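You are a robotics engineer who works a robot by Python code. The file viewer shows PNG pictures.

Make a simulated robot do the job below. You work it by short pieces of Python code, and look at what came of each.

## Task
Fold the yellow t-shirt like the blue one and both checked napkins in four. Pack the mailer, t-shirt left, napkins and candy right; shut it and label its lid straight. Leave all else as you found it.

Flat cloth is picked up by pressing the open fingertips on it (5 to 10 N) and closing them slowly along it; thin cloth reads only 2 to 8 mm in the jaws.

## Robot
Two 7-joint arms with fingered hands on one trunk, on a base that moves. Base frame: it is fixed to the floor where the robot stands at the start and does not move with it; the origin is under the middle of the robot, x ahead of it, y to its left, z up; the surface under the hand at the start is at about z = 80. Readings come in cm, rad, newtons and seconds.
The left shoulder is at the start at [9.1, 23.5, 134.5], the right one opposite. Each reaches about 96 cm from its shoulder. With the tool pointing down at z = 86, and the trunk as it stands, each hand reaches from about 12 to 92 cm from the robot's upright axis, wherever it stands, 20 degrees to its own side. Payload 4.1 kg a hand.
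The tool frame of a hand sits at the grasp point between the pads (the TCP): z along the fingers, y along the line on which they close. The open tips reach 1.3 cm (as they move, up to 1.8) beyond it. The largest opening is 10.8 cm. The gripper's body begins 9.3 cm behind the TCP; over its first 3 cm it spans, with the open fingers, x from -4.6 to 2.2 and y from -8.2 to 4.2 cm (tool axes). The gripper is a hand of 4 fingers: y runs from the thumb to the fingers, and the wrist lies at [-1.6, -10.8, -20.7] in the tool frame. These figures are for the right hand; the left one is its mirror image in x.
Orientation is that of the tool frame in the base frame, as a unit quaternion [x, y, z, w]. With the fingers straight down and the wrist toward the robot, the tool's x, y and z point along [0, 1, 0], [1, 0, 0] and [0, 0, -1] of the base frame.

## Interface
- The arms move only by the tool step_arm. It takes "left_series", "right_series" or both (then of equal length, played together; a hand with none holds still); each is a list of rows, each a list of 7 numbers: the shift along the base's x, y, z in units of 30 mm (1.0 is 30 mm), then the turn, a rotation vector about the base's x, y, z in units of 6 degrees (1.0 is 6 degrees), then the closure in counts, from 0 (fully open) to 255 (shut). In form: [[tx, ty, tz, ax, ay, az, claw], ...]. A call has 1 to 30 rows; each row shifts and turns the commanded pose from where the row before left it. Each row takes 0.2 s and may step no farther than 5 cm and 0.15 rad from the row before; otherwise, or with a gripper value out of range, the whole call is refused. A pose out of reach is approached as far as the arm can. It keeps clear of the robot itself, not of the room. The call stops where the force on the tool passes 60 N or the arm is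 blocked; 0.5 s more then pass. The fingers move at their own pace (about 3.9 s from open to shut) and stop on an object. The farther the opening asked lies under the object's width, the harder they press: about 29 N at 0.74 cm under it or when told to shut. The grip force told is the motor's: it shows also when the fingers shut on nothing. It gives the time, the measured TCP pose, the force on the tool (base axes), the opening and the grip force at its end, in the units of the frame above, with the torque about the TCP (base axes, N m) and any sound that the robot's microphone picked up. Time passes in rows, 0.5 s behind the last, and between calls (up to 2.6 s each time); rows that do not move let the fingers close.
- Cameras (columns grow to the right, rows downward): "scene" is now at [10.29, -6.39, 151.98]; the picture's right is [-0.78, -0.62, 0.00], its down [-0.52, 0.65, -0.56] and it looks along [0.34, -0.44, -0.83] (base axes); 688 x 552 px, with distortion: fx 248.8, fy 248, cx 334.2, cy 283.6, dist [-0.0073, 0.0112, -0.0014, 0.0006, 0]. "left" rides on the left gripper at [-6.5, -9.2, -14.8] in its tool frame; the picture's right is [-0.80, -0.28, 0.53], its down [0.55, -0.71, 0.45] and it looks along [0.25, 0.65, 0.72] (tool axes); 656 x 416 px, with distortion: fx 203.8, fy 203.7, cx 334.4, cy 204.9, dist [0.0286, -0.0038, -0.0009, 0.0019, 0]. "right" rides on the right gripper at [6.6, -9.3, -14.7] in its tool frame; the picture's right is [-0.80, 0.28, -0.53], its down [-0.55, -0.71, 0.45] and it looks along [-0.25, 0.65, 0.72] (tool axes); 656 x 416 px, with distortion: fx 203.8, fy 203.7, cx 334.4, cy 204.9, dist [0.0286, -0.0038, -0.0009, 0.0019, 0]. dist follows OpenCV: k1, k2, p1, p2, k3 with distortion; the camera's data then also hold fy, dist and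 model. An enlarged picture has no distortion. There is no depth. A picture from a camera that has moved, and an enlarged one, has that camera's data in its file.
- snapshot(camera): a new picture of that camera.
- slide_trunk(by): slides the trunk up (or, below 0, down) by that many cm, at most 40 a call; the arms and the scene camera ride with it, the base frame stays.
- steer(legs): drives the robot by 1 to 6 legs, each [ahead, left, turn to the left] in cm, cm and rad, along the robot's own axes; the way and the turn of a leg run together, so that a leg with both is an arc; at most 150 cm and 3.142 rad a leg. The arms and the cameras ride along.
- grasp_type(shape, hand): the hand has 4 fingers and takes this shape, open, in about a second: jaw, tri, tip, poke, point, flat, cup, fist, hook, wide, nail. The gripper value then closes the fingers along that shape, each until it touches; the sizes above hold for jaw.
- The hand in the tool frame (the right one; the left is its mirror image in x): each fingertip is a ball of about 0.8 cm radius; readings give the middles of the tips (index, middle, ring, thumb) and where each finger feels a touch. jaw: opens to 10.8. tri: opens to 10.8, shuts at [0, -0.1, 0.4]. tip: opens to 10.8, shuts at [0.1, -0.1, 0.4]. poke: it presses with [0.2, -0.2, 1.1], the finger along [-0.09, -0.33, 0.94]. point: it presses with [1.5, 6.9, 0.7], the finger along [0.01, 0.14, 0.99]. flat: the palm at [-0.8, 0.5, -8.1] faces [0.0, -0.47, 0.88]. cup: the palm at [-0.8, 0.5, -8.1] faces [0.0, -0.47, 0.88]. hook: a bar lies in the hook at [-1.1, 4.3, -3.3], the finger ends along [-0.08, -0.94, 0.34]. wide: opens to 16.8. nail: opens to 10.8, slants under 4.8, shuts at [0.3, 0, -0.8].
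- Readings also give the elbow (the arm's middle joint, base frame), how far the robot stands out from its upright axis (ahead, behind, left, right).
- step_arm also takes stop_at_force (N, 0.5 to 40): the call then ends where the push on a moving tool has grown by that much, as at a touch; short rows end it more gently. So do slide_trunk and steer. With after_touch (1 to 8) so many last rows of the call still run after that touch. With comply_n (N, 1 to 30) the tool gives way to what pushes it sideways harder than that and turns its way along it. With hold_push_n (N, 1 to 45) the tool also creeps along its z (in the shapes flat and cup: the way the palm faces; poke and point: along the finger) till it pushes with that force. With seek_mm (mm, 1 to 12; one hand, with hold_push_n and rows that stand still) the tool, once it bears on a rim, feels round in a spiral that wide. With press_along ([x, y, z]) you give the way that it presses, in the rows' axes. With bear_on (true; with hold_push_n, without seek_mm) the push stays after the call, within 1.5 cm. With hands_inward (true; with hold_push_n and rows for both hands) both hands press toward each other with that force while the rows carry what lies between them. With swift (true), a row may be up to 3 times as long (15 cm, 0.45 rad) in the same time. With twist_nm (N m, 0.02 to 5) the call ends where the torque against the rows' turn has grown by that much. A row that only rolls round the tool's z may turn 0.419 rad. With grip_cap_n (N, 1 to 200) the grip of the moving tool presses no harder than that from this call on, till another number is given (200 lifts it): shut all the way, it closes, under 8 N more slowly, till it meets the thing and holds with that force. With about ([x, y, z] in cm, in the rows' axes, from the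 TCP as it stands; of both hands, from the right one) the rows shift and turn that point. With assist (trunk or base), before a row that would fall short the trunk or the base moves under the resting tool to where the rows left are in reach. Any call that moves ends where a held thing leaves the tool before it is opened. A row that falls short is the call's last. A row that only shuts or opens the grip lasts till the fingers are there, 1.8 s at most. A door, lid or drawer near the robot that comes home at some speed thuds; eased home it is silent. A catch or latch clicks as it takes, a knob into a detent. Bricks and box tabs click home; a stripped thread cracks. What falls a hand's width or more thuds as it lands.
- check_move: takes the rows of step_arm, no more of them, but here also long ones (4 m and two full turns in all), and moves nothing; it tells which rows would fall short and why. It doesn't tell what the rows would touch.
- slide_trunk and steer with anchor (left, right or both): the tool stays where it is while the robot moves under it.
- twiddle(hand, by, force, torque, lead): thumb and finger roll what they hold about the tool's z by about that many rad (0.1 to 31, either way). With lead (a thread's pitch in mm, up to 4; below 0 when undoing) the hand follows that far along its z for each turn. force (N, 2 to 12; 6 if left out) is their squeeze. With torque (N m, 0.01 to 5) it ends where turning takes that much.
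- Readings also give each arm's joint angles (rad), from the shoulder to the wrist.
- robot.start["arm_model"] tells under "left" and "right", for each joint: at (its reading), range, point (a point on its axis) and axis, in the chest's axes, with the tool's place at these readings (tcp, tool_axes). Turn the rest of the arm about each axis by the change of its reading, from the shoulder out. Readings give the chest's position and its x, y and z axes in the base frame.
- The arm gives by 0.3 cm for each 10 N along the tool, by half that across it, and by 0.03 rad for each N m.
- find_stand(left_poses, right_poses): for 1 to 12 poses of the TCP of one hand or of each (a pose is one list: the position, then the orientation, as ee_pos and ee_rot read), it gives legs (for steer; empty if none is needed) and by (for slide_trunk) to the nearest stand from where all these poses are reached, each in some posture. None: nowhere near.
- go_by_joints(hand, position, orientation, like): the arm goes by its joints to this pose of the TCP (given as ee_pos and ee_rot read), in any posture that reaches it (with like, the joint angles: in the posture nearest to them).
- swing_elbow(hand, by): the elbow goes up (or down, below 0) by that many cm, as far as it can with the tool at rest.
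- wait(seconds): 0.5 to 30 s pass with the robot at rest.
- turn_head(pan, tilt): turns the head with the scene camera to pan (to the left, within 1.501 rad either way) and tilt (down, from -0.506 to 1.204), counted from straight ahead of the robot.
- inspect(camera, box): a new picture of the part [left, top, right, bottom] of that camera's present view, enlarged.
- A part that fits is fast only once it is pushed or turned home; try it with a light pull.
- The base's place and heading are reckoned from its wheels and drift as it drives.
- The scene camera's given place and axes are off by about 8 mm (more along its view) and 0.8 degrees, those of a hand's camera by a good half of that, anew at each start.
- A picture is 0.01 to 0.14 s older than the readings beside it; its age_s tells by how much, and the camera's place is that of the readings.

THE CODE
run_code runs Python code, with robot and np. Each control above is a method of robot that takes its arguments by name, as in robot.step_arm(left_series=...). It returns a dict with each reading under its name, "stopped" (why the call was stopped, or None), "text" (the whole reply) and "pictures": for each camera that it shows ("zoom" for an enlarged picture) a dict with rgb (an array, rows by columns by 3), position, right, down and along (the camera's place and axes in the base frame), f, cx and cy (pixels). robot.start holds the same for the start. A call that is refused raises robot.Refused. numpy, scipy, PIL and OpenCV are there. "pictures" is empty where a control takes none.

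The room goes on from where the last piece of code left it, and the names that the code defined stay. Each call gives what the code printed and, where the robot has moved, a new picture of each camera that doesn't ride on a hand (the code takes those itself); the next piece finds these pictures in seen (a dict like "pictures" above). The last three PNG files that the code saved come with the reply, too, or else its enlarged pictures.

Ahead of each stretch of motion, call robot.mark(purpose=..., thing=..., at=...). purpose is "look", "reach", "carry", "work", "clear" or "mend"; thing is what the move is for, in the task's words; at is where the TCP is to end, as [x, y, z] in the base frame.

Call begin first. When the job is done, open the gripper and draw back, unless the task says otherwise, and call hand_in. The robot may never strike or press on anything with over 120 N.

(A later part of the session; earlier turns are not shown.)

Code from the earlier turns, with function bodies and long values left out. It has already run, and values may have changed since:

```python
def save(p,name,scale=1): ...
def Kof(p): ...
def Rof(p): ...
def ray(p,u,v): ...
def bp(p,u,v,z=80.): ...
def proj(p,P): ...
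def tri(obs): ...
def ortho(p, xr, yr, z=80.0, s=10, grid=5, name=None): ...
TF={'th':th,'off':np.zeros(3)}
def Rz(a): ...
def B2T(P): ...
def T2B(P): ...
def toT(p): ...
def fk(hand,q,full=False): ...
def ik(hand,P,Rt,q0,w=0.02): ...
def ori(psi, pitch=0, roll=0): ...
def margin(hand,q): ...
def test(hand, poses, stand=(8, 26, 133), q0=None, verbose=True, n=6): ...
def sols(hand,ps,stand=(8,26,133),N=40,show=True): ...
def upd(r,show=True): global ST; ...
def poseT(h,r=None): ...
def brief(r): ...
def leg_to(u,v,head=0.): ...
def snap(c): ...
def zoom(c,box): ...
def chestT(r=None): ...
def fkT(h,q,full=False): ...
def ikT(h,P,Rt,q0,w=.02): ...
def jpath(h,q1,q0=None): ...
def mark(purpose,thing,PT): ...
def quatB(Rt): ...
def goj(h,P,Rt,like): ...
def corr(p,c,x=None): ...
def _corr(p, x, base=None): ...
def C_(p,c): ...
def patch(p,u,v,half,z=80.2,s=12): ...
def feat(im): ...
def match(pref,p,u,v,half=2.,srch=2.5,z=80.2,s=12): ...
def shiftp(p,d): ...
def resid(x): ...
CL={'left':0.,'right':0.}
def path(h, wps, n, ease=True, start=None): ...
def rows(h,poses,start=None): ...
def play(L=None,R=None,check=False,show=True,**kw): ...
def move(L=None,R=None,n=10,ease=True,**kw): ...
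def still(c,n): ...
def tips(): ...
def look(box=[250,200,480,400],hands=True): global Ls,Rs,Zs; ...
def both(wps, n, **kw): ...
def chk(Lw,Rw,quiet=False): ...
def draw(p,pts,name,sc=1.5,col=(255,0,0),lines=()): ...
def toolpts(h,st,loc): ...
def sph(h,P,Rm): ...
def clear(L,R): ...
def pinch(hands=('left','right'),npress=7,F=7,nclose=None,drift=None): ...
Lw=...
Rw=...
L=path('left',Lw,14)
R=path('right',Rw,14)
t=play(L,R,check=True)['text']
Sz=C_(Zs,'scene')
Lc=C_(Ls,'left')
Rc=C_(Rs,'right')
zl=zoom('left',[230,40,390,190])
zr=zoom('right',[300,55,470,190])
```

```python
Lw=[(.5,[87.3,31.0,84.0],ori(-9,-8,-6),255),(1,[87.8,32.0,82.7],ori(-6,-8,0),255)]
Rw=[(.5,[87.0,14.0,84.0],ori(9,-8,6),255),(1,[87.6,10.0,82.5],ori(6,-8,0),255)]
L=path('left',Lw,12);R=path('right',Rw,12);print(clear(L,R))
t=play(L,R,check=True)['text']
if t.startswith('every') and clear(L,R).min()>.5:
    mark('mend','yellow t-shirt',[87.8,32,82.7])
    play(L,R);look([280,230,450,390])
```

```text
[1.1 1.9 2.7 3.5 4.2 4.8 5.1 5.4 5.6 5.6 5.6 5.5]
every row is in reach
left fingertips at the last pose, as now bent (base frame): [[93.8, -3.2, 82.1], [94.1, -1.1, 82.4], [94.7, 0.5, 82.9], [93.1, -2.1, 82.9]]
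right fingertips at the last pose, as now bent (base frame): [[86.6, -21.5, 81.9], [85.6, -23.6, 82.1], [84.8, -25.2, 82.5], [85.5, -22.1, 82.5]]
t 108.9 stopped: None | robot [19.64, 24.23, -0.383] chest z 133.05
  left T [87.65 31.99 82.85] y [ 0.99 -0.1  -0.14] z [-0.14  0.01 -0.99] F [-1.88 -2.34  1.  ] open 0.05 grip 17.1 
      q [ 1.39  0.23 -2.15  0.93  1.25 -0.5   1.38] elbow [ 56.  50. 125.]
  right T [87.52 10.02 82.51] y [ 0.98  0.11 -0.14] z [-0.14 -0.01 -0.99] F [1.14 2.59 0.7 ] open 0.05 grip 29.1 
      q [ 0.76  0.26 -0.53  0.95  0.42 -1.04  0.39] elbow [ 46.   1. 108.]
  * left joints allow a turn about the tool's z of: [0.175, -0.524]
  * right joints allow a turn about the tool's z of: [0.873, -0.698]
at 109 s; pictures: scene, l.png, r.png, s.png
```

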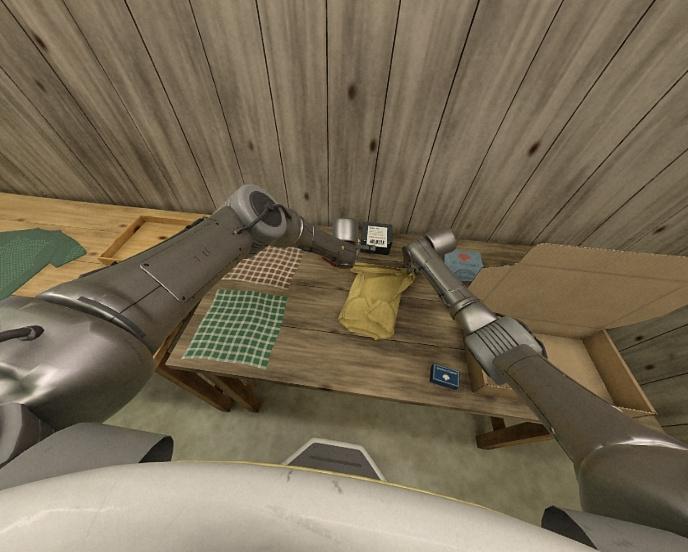

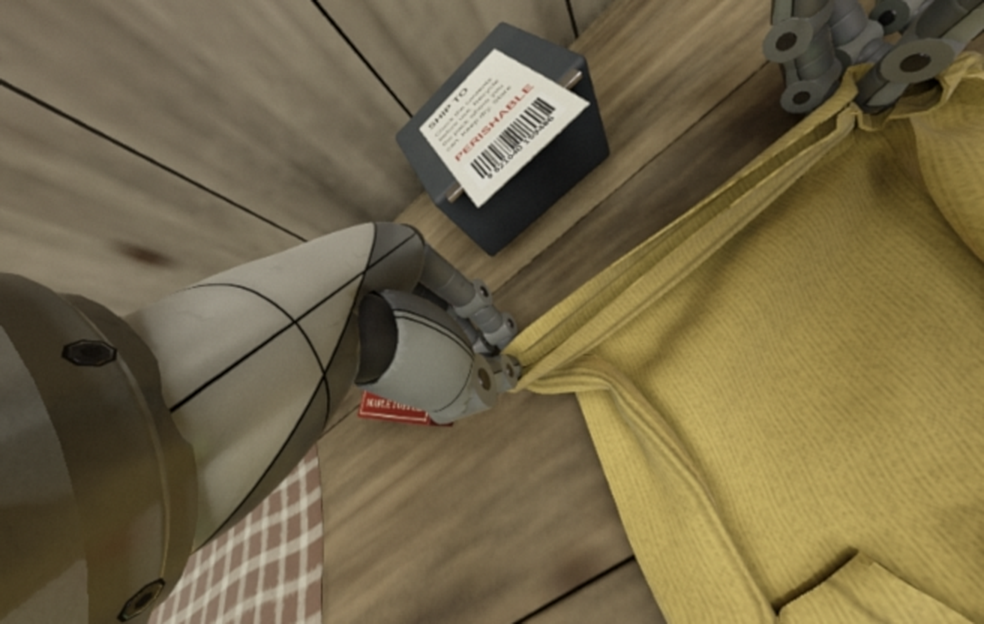

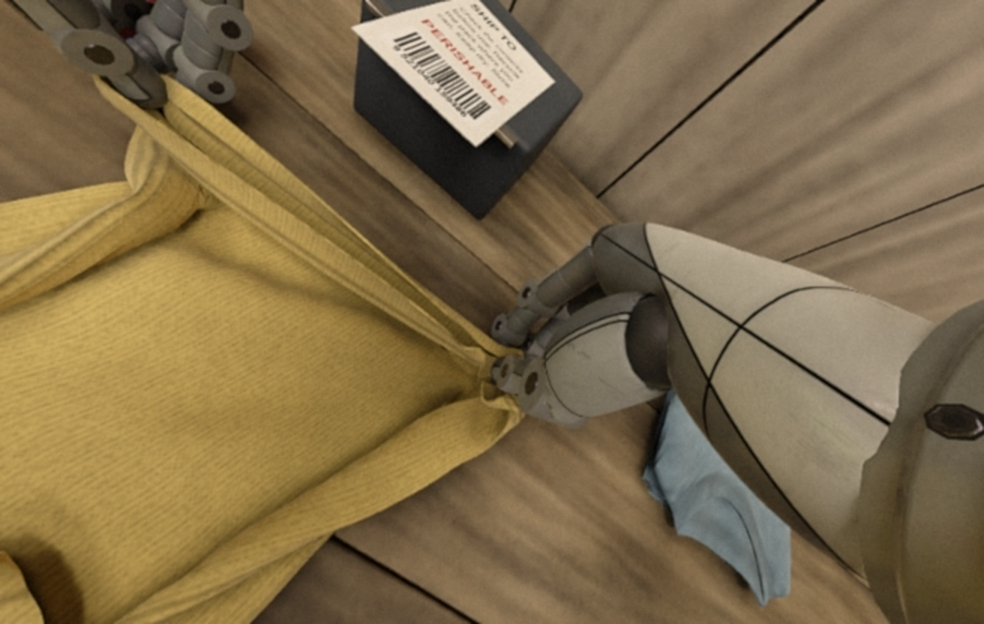

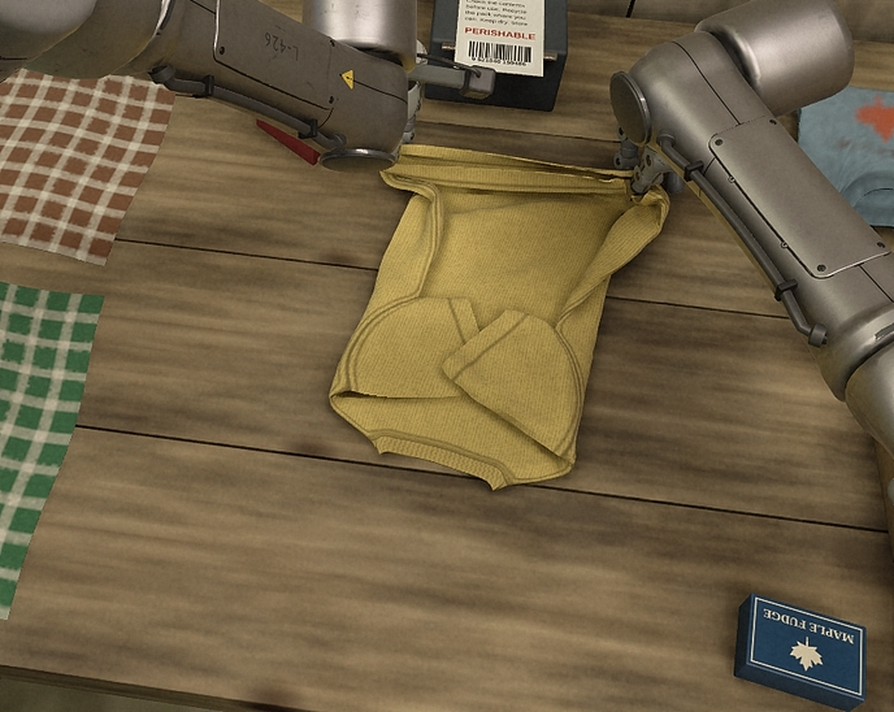

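```python
Lw=[(.17,[90.8,32.0,83.9],ori(-4,0,0),255),(.34,[91.3,32.0,84.0],None,205),(.5,[90,32.3,88.5],None,205),(.8,[72,33,90],ori(-11,0,0),215),(1,[64,32.5,87.5],ori(-14,0,-5),215)]
Rw=[(.17,[90.3,10.1,83.2],ori(4,0,0),255),(.34,[91.0,10.1,83.4],None,205),(.5,[90,10,88.5],None,205),(.8,[71,14,90],ori(11,0,0),215),(1,[62,16,87.5],ori(14,0,5),215)]
L=path('left',Lw,30,ease=False);R=path('right',Rw,30,ease=False);print(clear(L,R))
t=play(L,R,check=True)['text']
if t.startswith('every') and clear(L,R).min()>.5:
    mark('mend','yellow t-shirt',[64,32.5,87.5])
    play(L,R);look([280,230,450,390])
```

```text
[5.5 5.5 5.4 5.3 5.2 5.2 5.2 5.2 5.2 5.2 5.2 5.3 5.4 5.5 5.6 5.8 5.9 5.9 5.8 5.6 5.5 5.3 5.1 5.  5.3 5.6 5.8 6.1 6.3 6.6]
every row is in reach
left fingertips at the last pose, as now bent (base frame): [[71.8, 5.7, 87.1], [72.4, 7.7, 87.1], [73.1, 9.3, 87.3], [71.2, 7.0, 87.6]]
right fingertips at the last pose, as now bent (base frame): [[65.0, -6.5, 87.1], [64.3, -8.7, 87.1], [63.6, -10.3, 87.3], [63.9, -7.3, 87.5]]
t 116.5 stopped: None | robot [19.64, 24.23, -0.383] chest z 132.98
  left T [63.85 32.62 87.56] y [ 0.97 -0.24 -0.  ] z [-0.02 -0.08 -1.  ] F [0.27 0.96 1.6 ] open 1.64 grip 0.0 
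      q [ 1.28  0.67 -2.04  1.98  0.18 -0.99  2.1 ] elbow [ 54.  67. 127.]
  right T [62.1  16.04 87.58] y [ 0.97  0.24 -0.  ] z [-0.02  0.08 -1.  ] F [0.63 0.03 0.6 ] open 1.72 grip 0.1 
      q [ 0.15  0.38 -0.6   2.07  0.16 -1.34  0.56] elbow [25. -7. 98.]
  * left joints allow a turn about the tool's z of: [6.283, -1.571]
  * right joints allow a turn about the tool's z of: [0.873, -4.363]
at 117 s; pictures: scene, l.png, r.png, s.png
```

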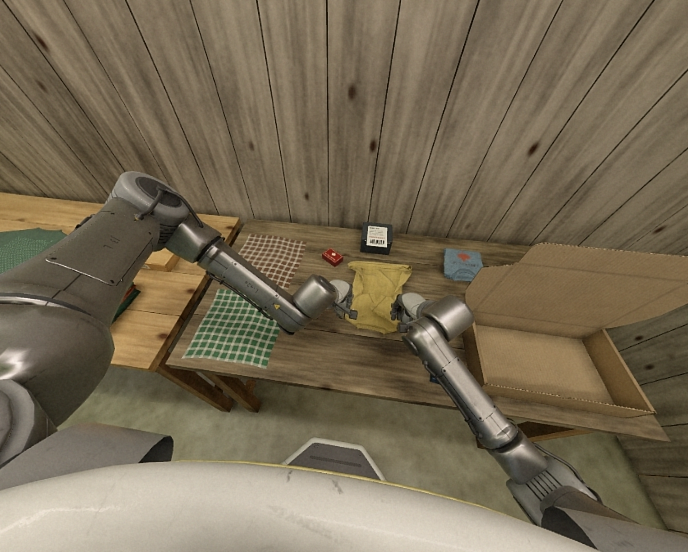

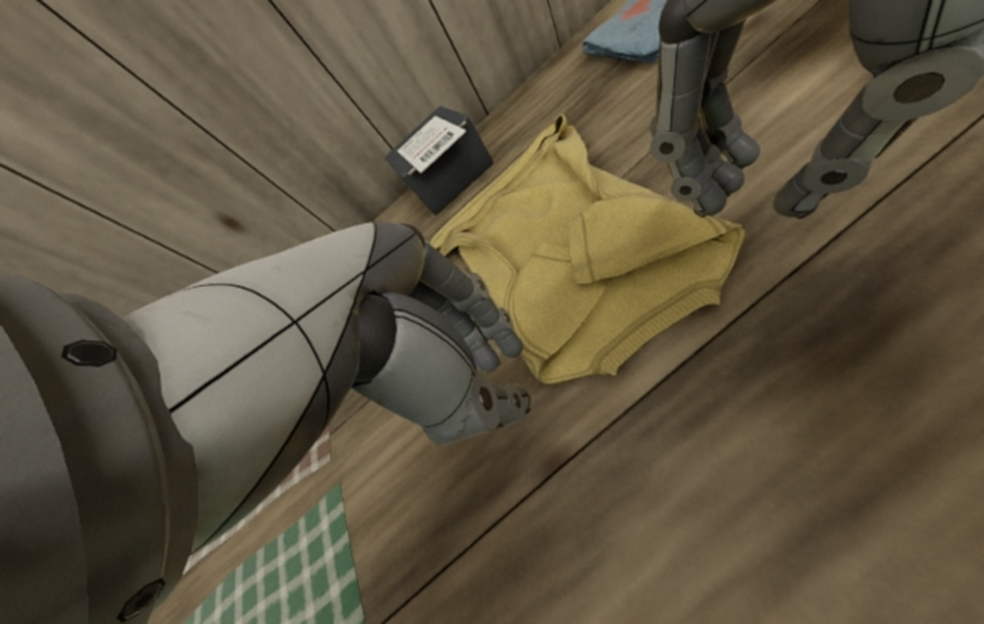

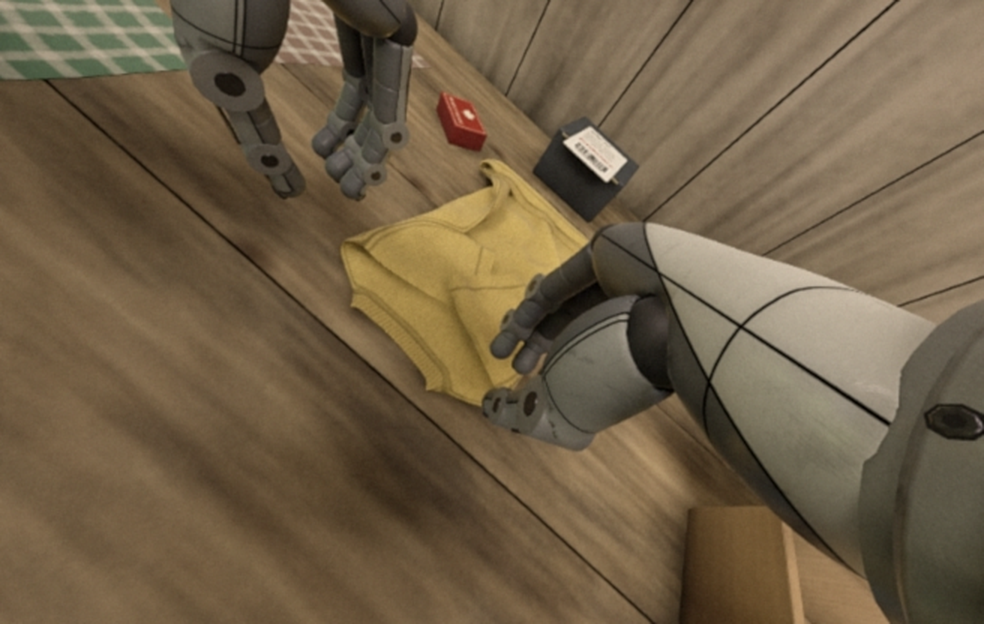

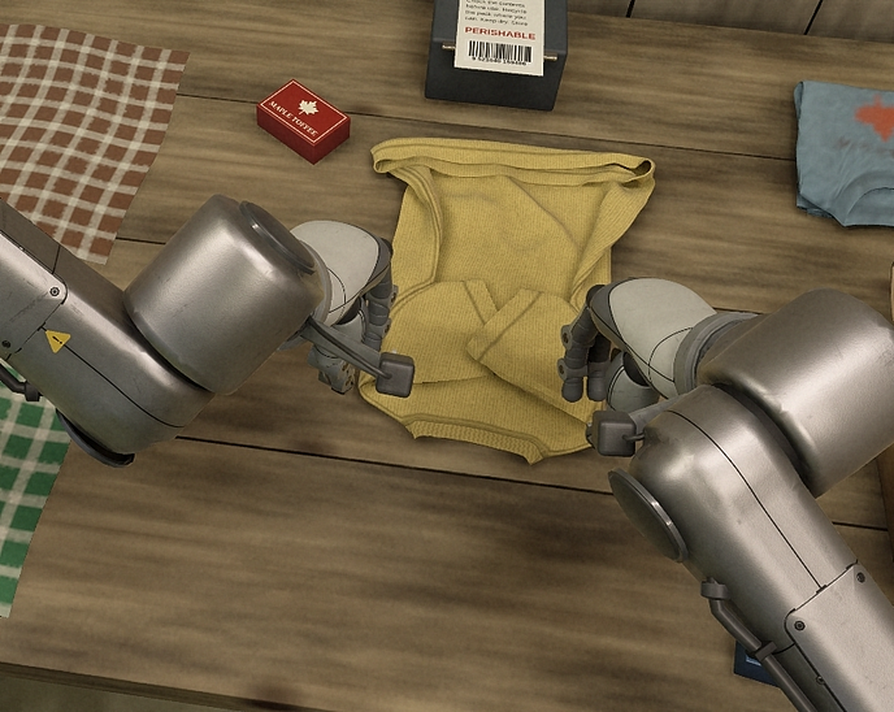

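```python
ortho(C_(Zs,'scene'),(54,98),(4,40),z=80.7,s=20,grid=2,name='o1.png')
ortho(C_(Ls,'left'),(54,98),(4,40),z=80.7,s=20,grid=2,name='o2.png')
save(zoom('left',[280,65,510,265]),'l.png',1.5)
```

```text
at 117 s; pictures: o1.png, o2.png, l.png
```

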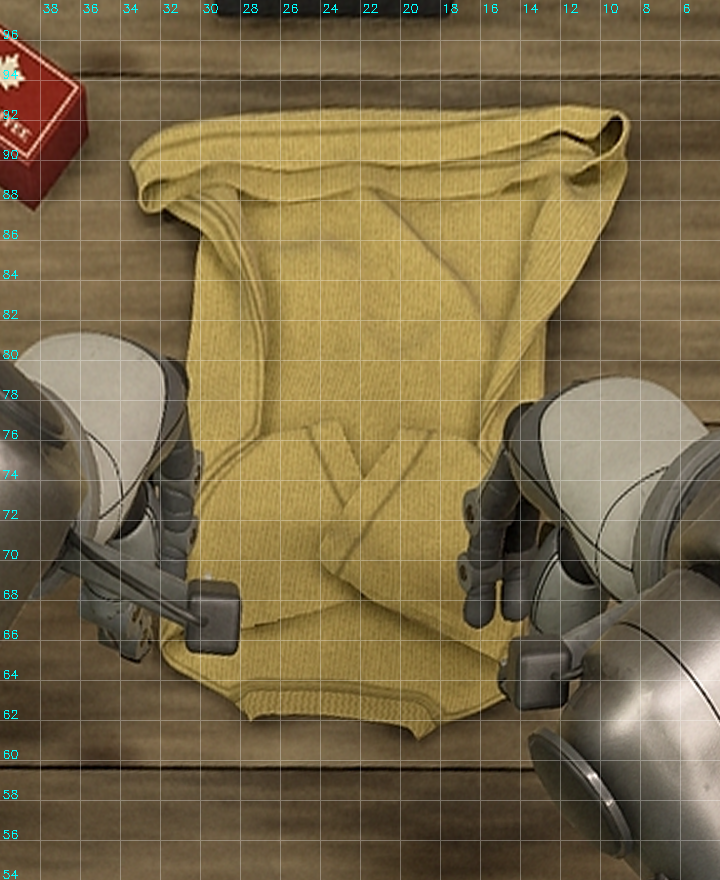

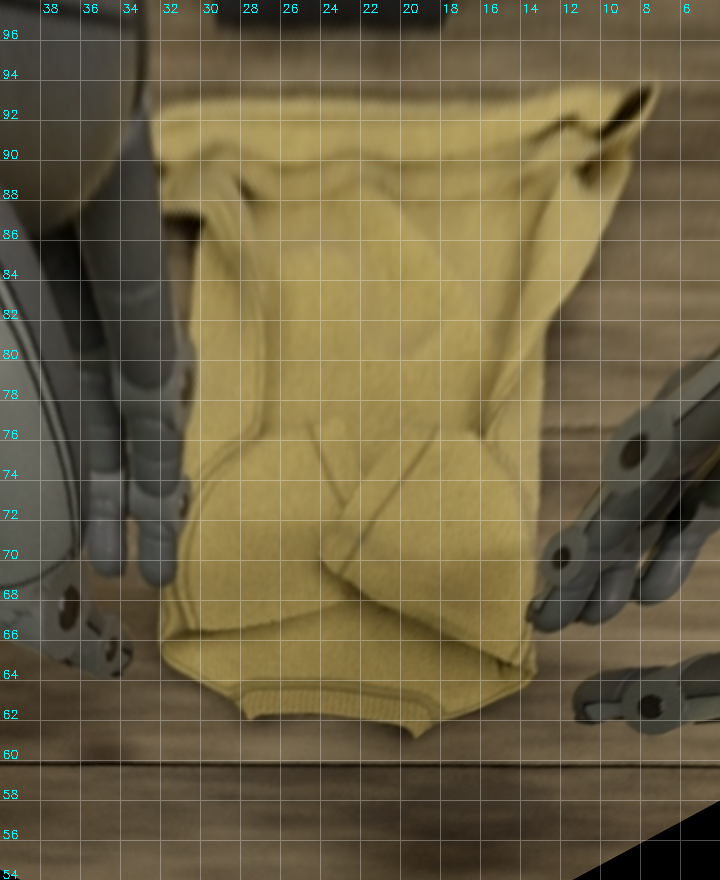

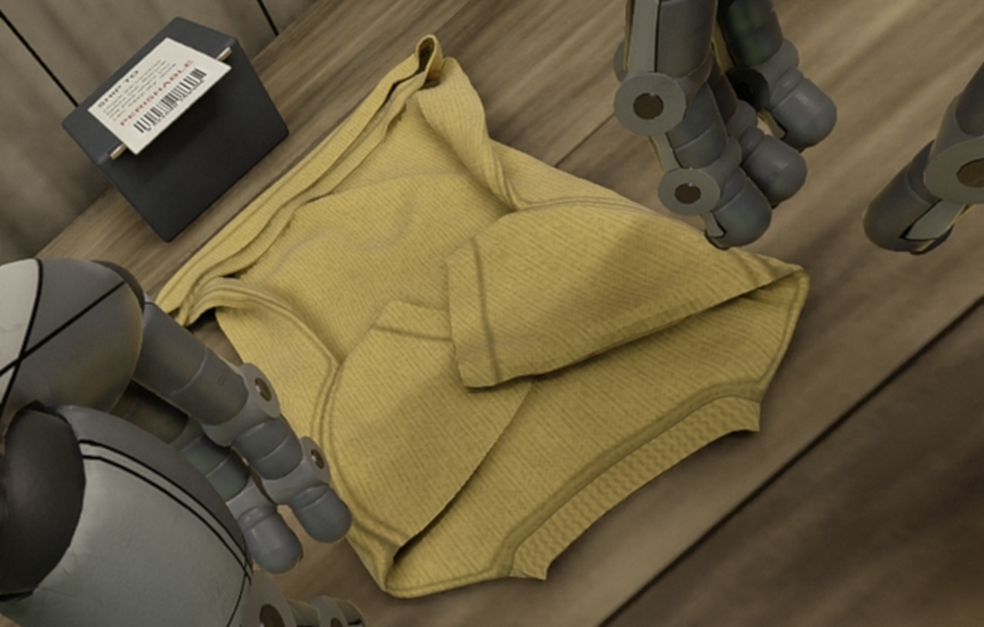

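```python
RLh=ori(-16,0,-5);RRh=ori(16,0,5)
L=path('left',[(.5,[66.6,30.2,85.5],RLh,215),(1,[67.3,29.6,82.4],RLh,215)],7);R=path('right',[(.5,[65.2,16.4,85.5],RRh,215),(1,[66.3,16.2,82.4],RRh,215)],7);print(clear(L,R))
mark('mend','yellow t-shirt',[52.3,29,81.6])
chk([([67.3,29.6,82.4],RLh),([52,29,81.6],RLh)],[([66.3,16.2,82.4],RRh),([51.8,15.6,81.6],RRh)])
play(L,R)
def slide(dL,dR,n,npress=4,F=4):
    rr={}
    for h,d in(('left',dL),('right',dR)):
        if d is None: continue
        s=np.arange(n+1)/n;s=.5*s+.5*(.5-.5*np.cos(np.pi*s));dB=Rz(TF['th'])@np.array(list(d)+[0.])/3
        rr[h]=still(CL[h],npress)+[[float(x) for x in dB*ds]+[0,0,0,int(CL[h])] for ds in np.diff(s)]
    return play(rr.get('left'),rr.get('right'),hold_push_n=F,press_along=[0,0,-1])
slide((-15.3,-.6),(-14.5,-.6),16)
look([280,250,450,410])
```

```text
[5.9 5.2 4.7 4.4 4.2 4.1 4.1]
    every row is in reach
t 118.3 stopped: None | robot [19.64, 24.23, -0.383] chest z 132.99
  left T [67.29 29.56 82.38] y [ 0.96 -0.28  0.  ] z [-0.02 -0.08 -1.  ] F [0.15 0.17 1.3 ] open 1.64 grip 0.0 
      q [ 1.22  0.55 -2.02  1.73  0.18 -0.86  2.06] elbow [ 54.  63. 123.]
  right T [66.32 16.26 82.31] y [0.96 0.28 0.  ] z [-0.02  0.09 -1.  ] F [-0.62 -0.35  0.7 ] open 1.72 grip 0.1 
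      q [ 0.2   0.36 -0.6   1.84  0.21 -1.15  0.49] elbow [27. -6. 98.]
  * left joints allow a turn about the tool's z of: [6.283, -2.094]
  * right joints allow a turn about the tool's z of: [0.698, -4.014]
t 122.8 stopped: None | robot [19.64, 24.23, -0.383] chest z 133.0
  left T [52.01 28.98 81.62] y [ 0.96 -0.28  0.01] z [-0.01 -0.08 -1.  ] F [1.28 0.28 4.4 ] open 1.61 grip 0.0 
      q [ 1.02  0.53 -2.03  2.03 -0.02 -1.26  2.1 ] elbow [ 50.  65. 116.]
  right T [51.85 15.58 81.65] y [0.96 0.27 0.01] z [-0.02  0.09 -1.  ] F [2.05 0.26 5.  ] open 1.69 grip 0.0 
      q [-0.14  0.41 -0.67  2.14  0.01 -1.15  0.52] elbow [13. -7. 97.]
  * left joints allow a turn about the tool's z of: [5.236, -1.396]
  * right joints allow a turn about the tool's z of: [0.698, -5.411]
at 123 s; pictures: scene, l.png, r.png, s.png
```

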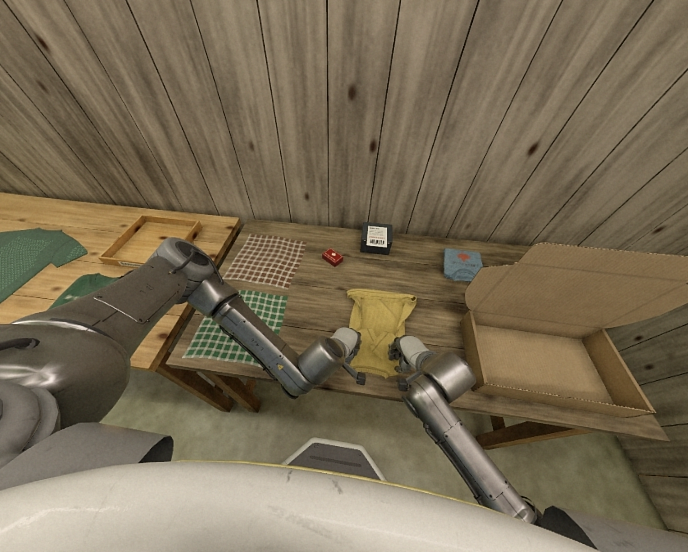

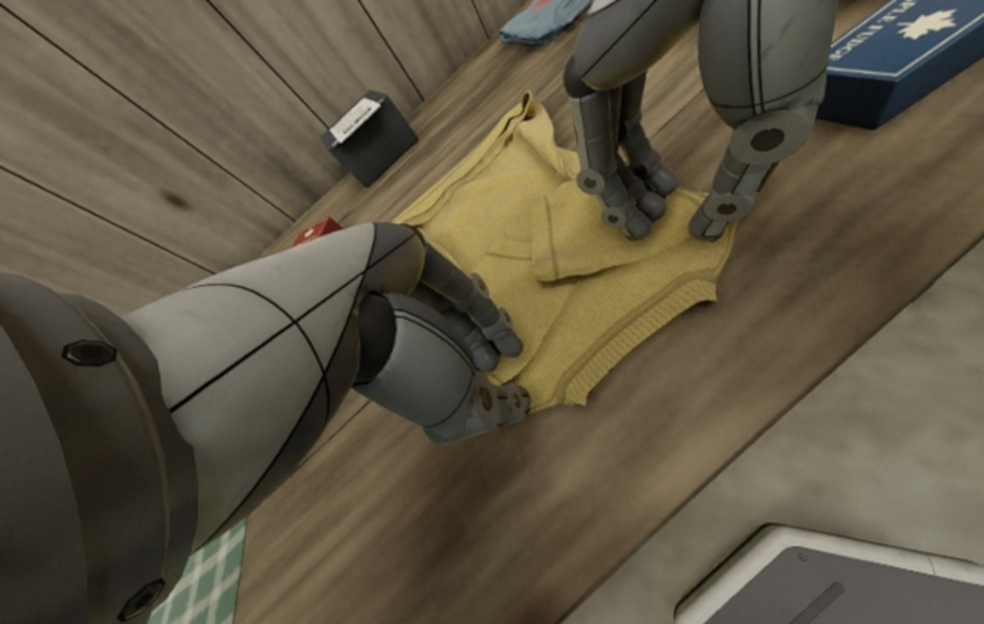

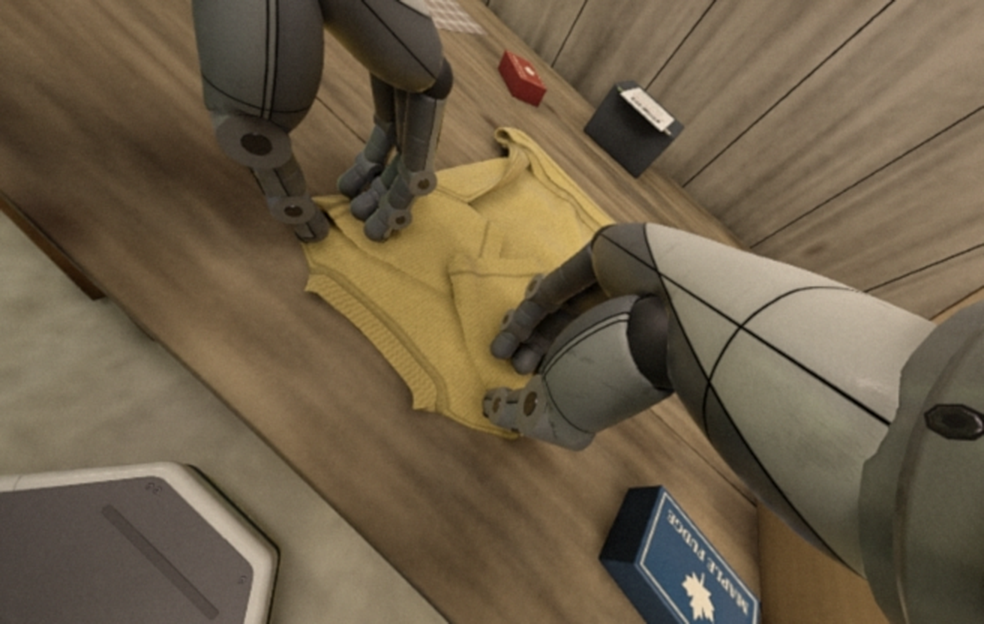

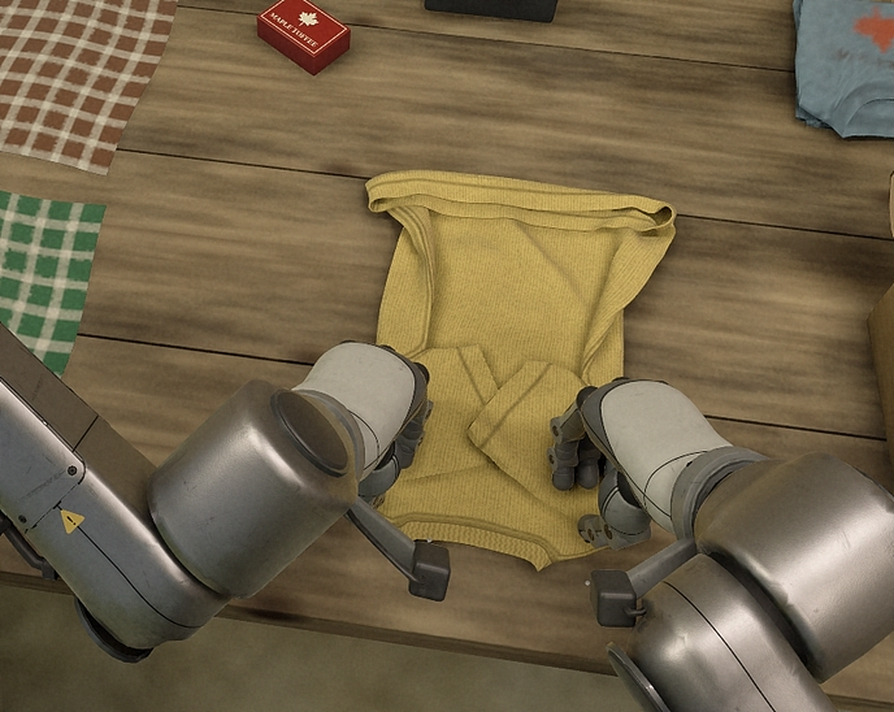

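```python
Rr=ori(14,-6,0)
R=path('right',[(.25,[53,15.6,86],ori(16,0,5),225),(.75,[71,20,86],Rr,240),(1,[74.3,21.3,82.8],Rr,240)],14)
Lfix=[(poseT('left')[0],poseT('left')[1],215)]*14
print(clear(Lfix,R));play(None,R,check=True)
mark('mend','yellow t-shirt',[83.5,21.3,81.6])
play(None,R)
slide(None,(9.2,0),12,npress=5,F=2.5)
look([280,250,450,410])
```

```text
[ 4.2  4.5  4.9  5.3  5.2  5.9  8.4  9.1 10.2 11.2 11.6 11.6 11.5 11.4]
every row is in reach
right fingertips at the last pose, as now bent (base frame): [[78.6, -6.4, 82.0], [78.4, -8.2, 82.0], [78.3, -9.9, 82.4], [75.3, -6.8, 82.5]]
t 126.7 stopped: None | robot [19.64, 24.23, -0.383] chest z 132.99
  left T [51.97 28.98 81.6 ] y [ 0.96 -0.28  0.01] z [-0.01 -0.08 -1.  ] F [ 0.79 -0.66  3.9 ] open 1.61 grip 0.1 
      q [ 1.02  0.53 -2.03  2.04 -0.02 -1.26  2.1 ] elbow [ 50.  65. 116.]
  right T [74.27 21.37 82.59] y [ 0.97  0.24 -0.11] z [-0.11 -0.02 -0.99] F [ 0.69  0.16 -0.5 ] open 0.65 grip 0.2 
      q [ 0.47  0.2  -0.63  1.5   0.18 -1.26  0.51] elbow [ 37.   1. 100.]
  * right joints allow a turn about the tool's z of: [1.571, -1.745]
t 130.6 stopped: None | robot [19.64, 24.23, -0.383] chest z 132.99
  left T [51.96 28.99 81.59] y [ 0.96 -0.28  0.01] z [-0.01 -0.08 -1.  ] F [ 0.9  -0.94  3.9 ] open 1.69 grip 0.1 
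      q [ 1.02  0.53 -2.03  2.04 -0.03 -1.26  2.1 ] elbow [ 50.  65. 116.]
  right T [83.47 21.4  81.44] y [ 0.96  0.24 -0.11] z [-0.11 -0.02 -0.99] F [-1.74  2.    2.  ] open 0.57 grip 0.0 
      q [ 0.7   0.14 -0.6   1.07  0.3  -1.06  0.43] elbow [ 44.   5. 105.]
  * right joints allow a turn about the tool's z of: [1.222, -0.873]
at 131 s; pictures: scene, l.png, r.png, s.png
```

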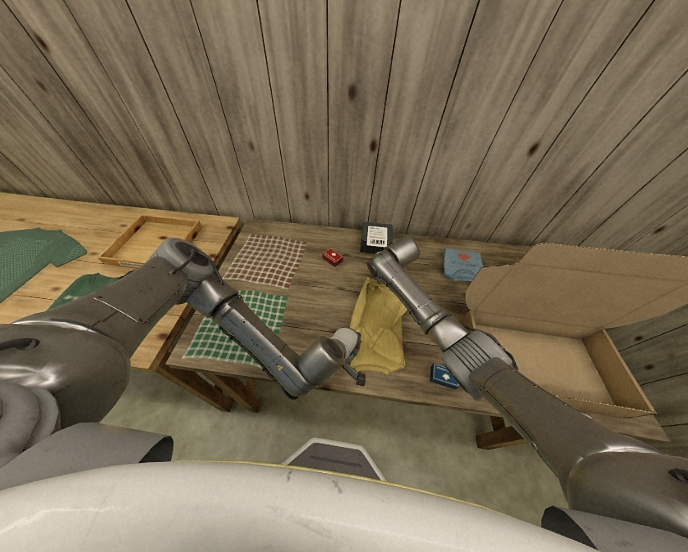

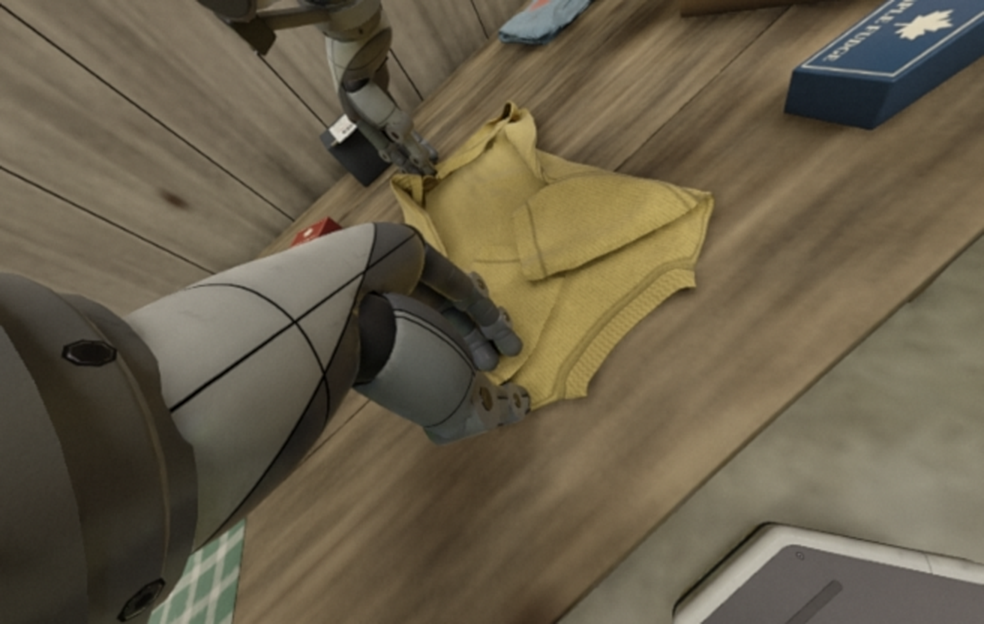

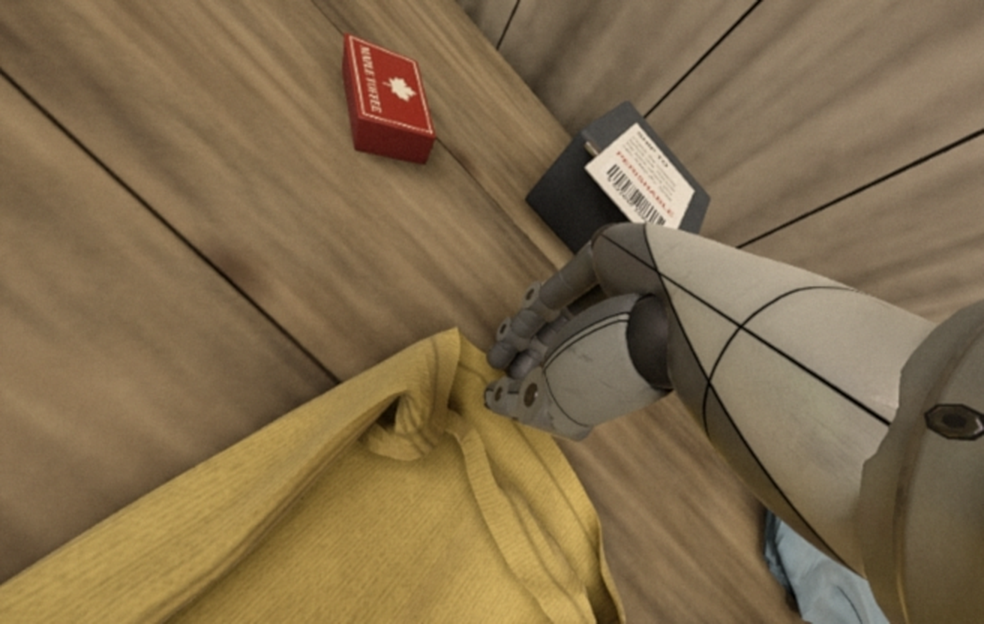

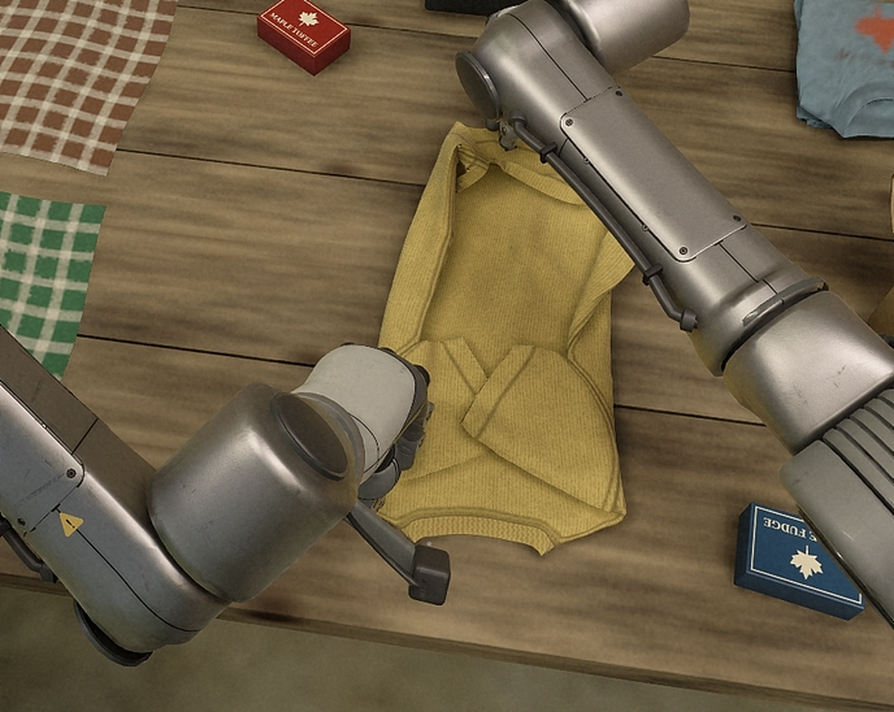

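```python
ortho(C_(Zs,'scene'),(44,88),(4,40),z=80.7,s=20,grid=2,name='o1.png')
save(zoom('right',[200,200,440,416]),'r.png',1.6)
save(zoom('left',[245,55,385,175]),'l.png',1.5)
```

```text
at 131 s; pictures: o1.png, r.png, l.png
```

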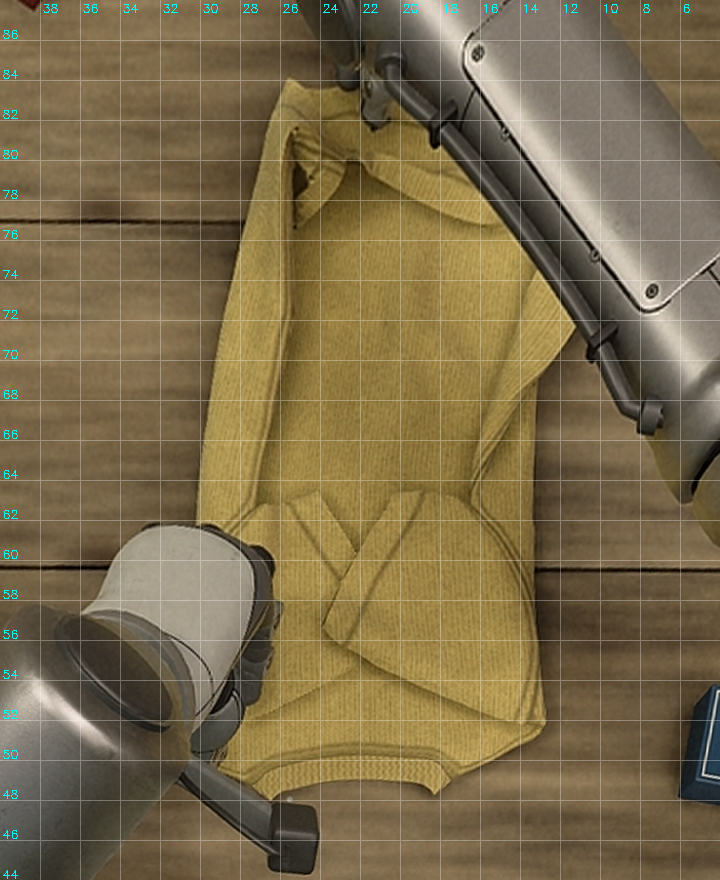

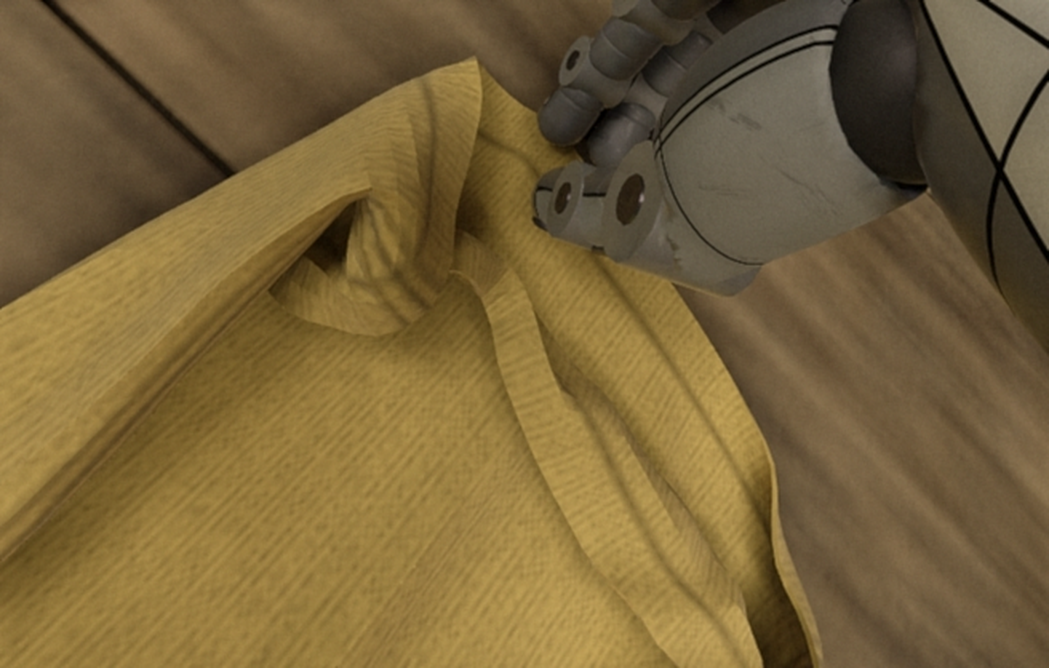

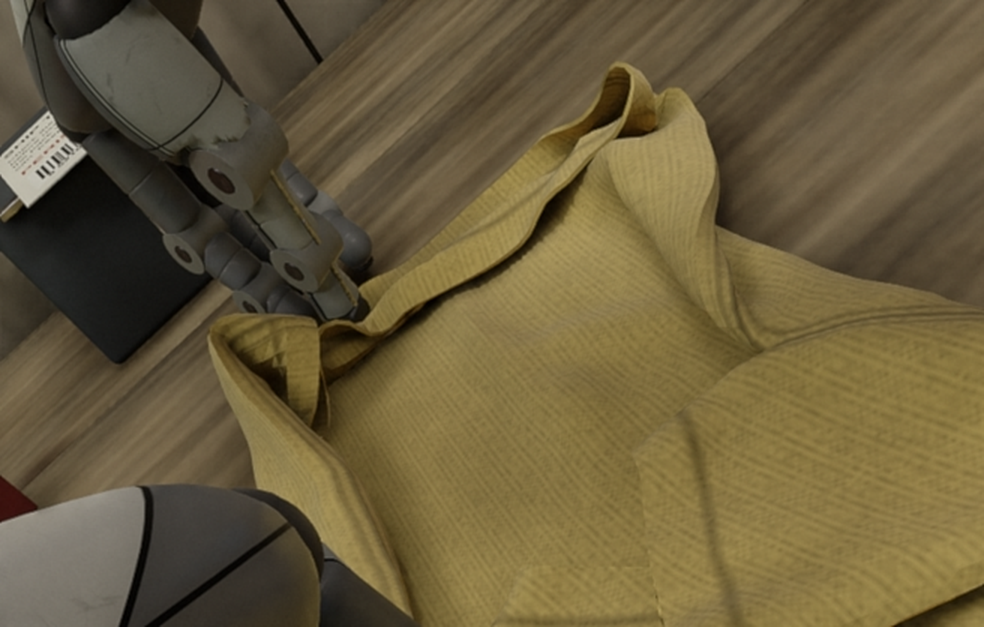

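```python
zc=zoom('left',[320,110,490,270]);save(zc,'l.png',1.6)
zs=zoom('scene',[355,315,415,380]);save(zs,'s.png',1.4)
zr=zoom('right',[330,300,480,416]);save(zr,'r.png',1.2)
```

```text
at 131 s; pictures: l.png, s.png, r.png
```

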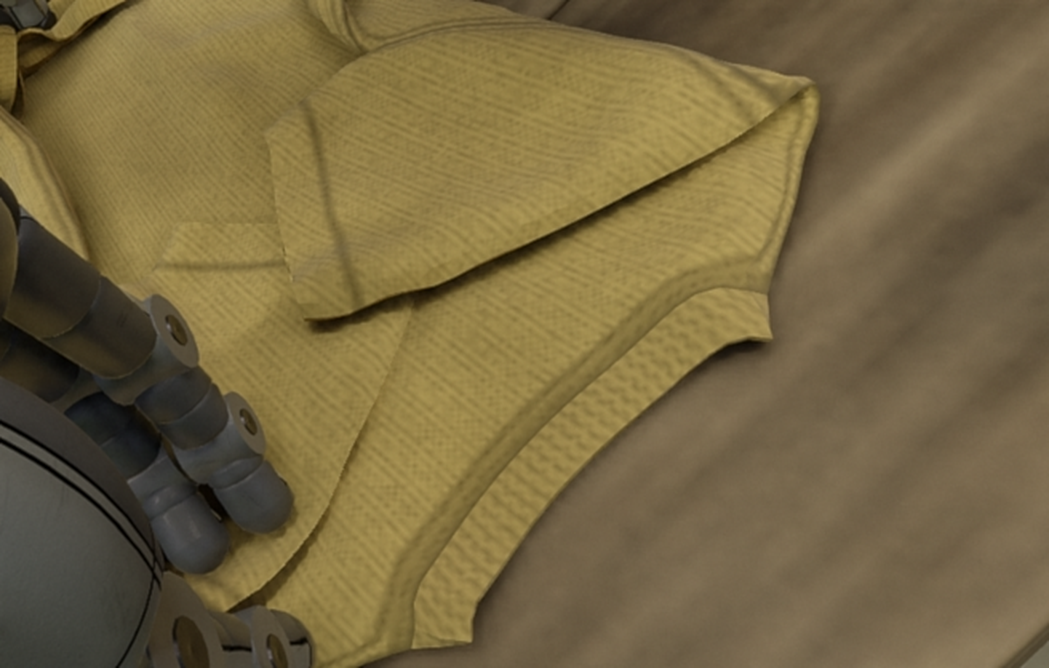

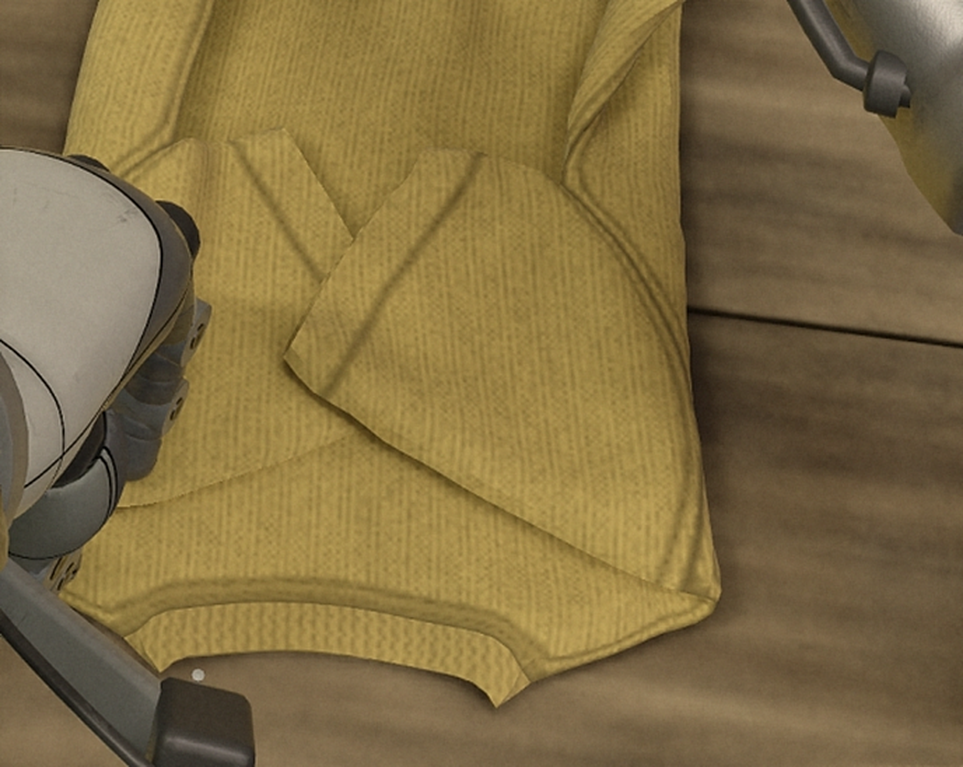

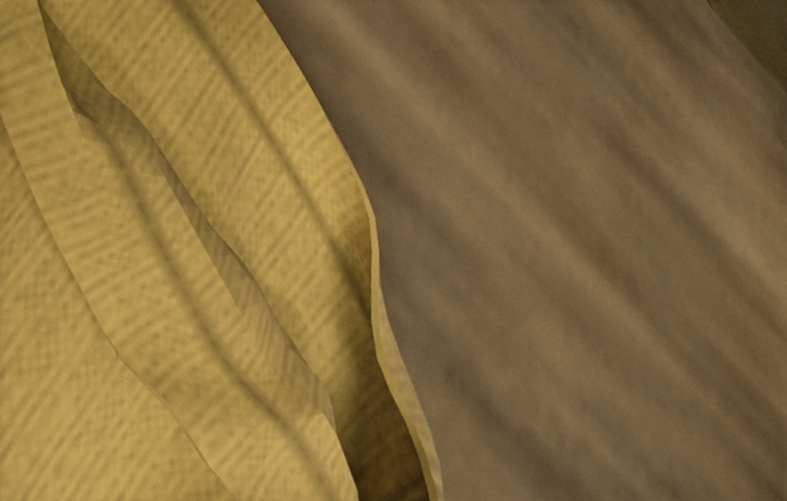

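```python
A=C_(zc,'left');B=C_(zs,'scene')
for nm,a,b in [('cuff top corner',(308,318),(286,357)),('cuff low',(266,133),(420,150)),('left cuff',(180,224),(284,128)),('collar tip',(771,338),(497,707)),('shoulder',(818,92),(718,600)),('stitch edge',(357,312),(328,399))]:
    print(nm,tri([(A,a[0]/1.6,a[1]/1.6),(B,b[0]/1.4,b[1]/1.4)]))
Lw=[(.3,[52.5,29,85.5],ori(-20,0,-4),200),(1,[57.5,23,86.5],ori(-90),180)]
Rw=[(.3,[83,20.5,85.5],ori(20,-4,0),220),(1,[78.5,11,88],ori(70),170)]
L=path('left',Lw,16);R=path('right',Rw,16);print(clear(L,R))
t=play(L,R,check=True)['text']
print('hang test');chk([([57.5,23,86.5],ori(-90)),([57.5,23,81.7],ori(-90)),([56,35,105],ori(-90)),([55,45,123],ori(-90)),([55,15,96],ori(-90)),([55,28,83],ori(-90))],[([78.5,11,88],ori(70)),([78.5,11,82],ori(70)),([79,30,100],ori(70)),([79,45,115.5],ori(70)),([79,15,88],ori(70)),([79,21,83],ori(70))])
```

```text
cuff top corner (array([56.43, 23.85, 81.15]), array([0., 0.]))
cuff low (array([62.73, 20.52, 81.6 ]), array([0.04, 0.04]))
left cuff (array([63.28, 24.16, 80.93]), array([0.04, 0.04]))
collar tip (array([48.39, 18.17, 80.26]), array([0.02, 0.02]))
shoulder (array([51.67, 12.69, 80.41]), array([0.11, 0.11]))
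stitch edge (array([55.5 , 22.82, 81.05]), array([0.13, 0.13]))
[18.1 17.9 17.6 17.2 16.9 16.6 16.3 16.1 16.  16.1 16.3 16.5 16.8 17.1 16.6 16. ]
every row is in reach
left fingertips at the last pose, as now bent (base frame): [[60.5, -0.6, 85.9], [62.2, -1.2, 85.9], [64.0, -1.9, 86.3], [62.6, 2.2, 86.0]]
right fingertips at the last pose, as now bent (base frame): [[77.2, -17.0, 87.5], [78.6, -18.1, 87.4], [80.0, -19.2, 87.9], [76.3, -19.1, 87.6]]
hang test
    every row is in reach
at 131 s; pictures: scene
```

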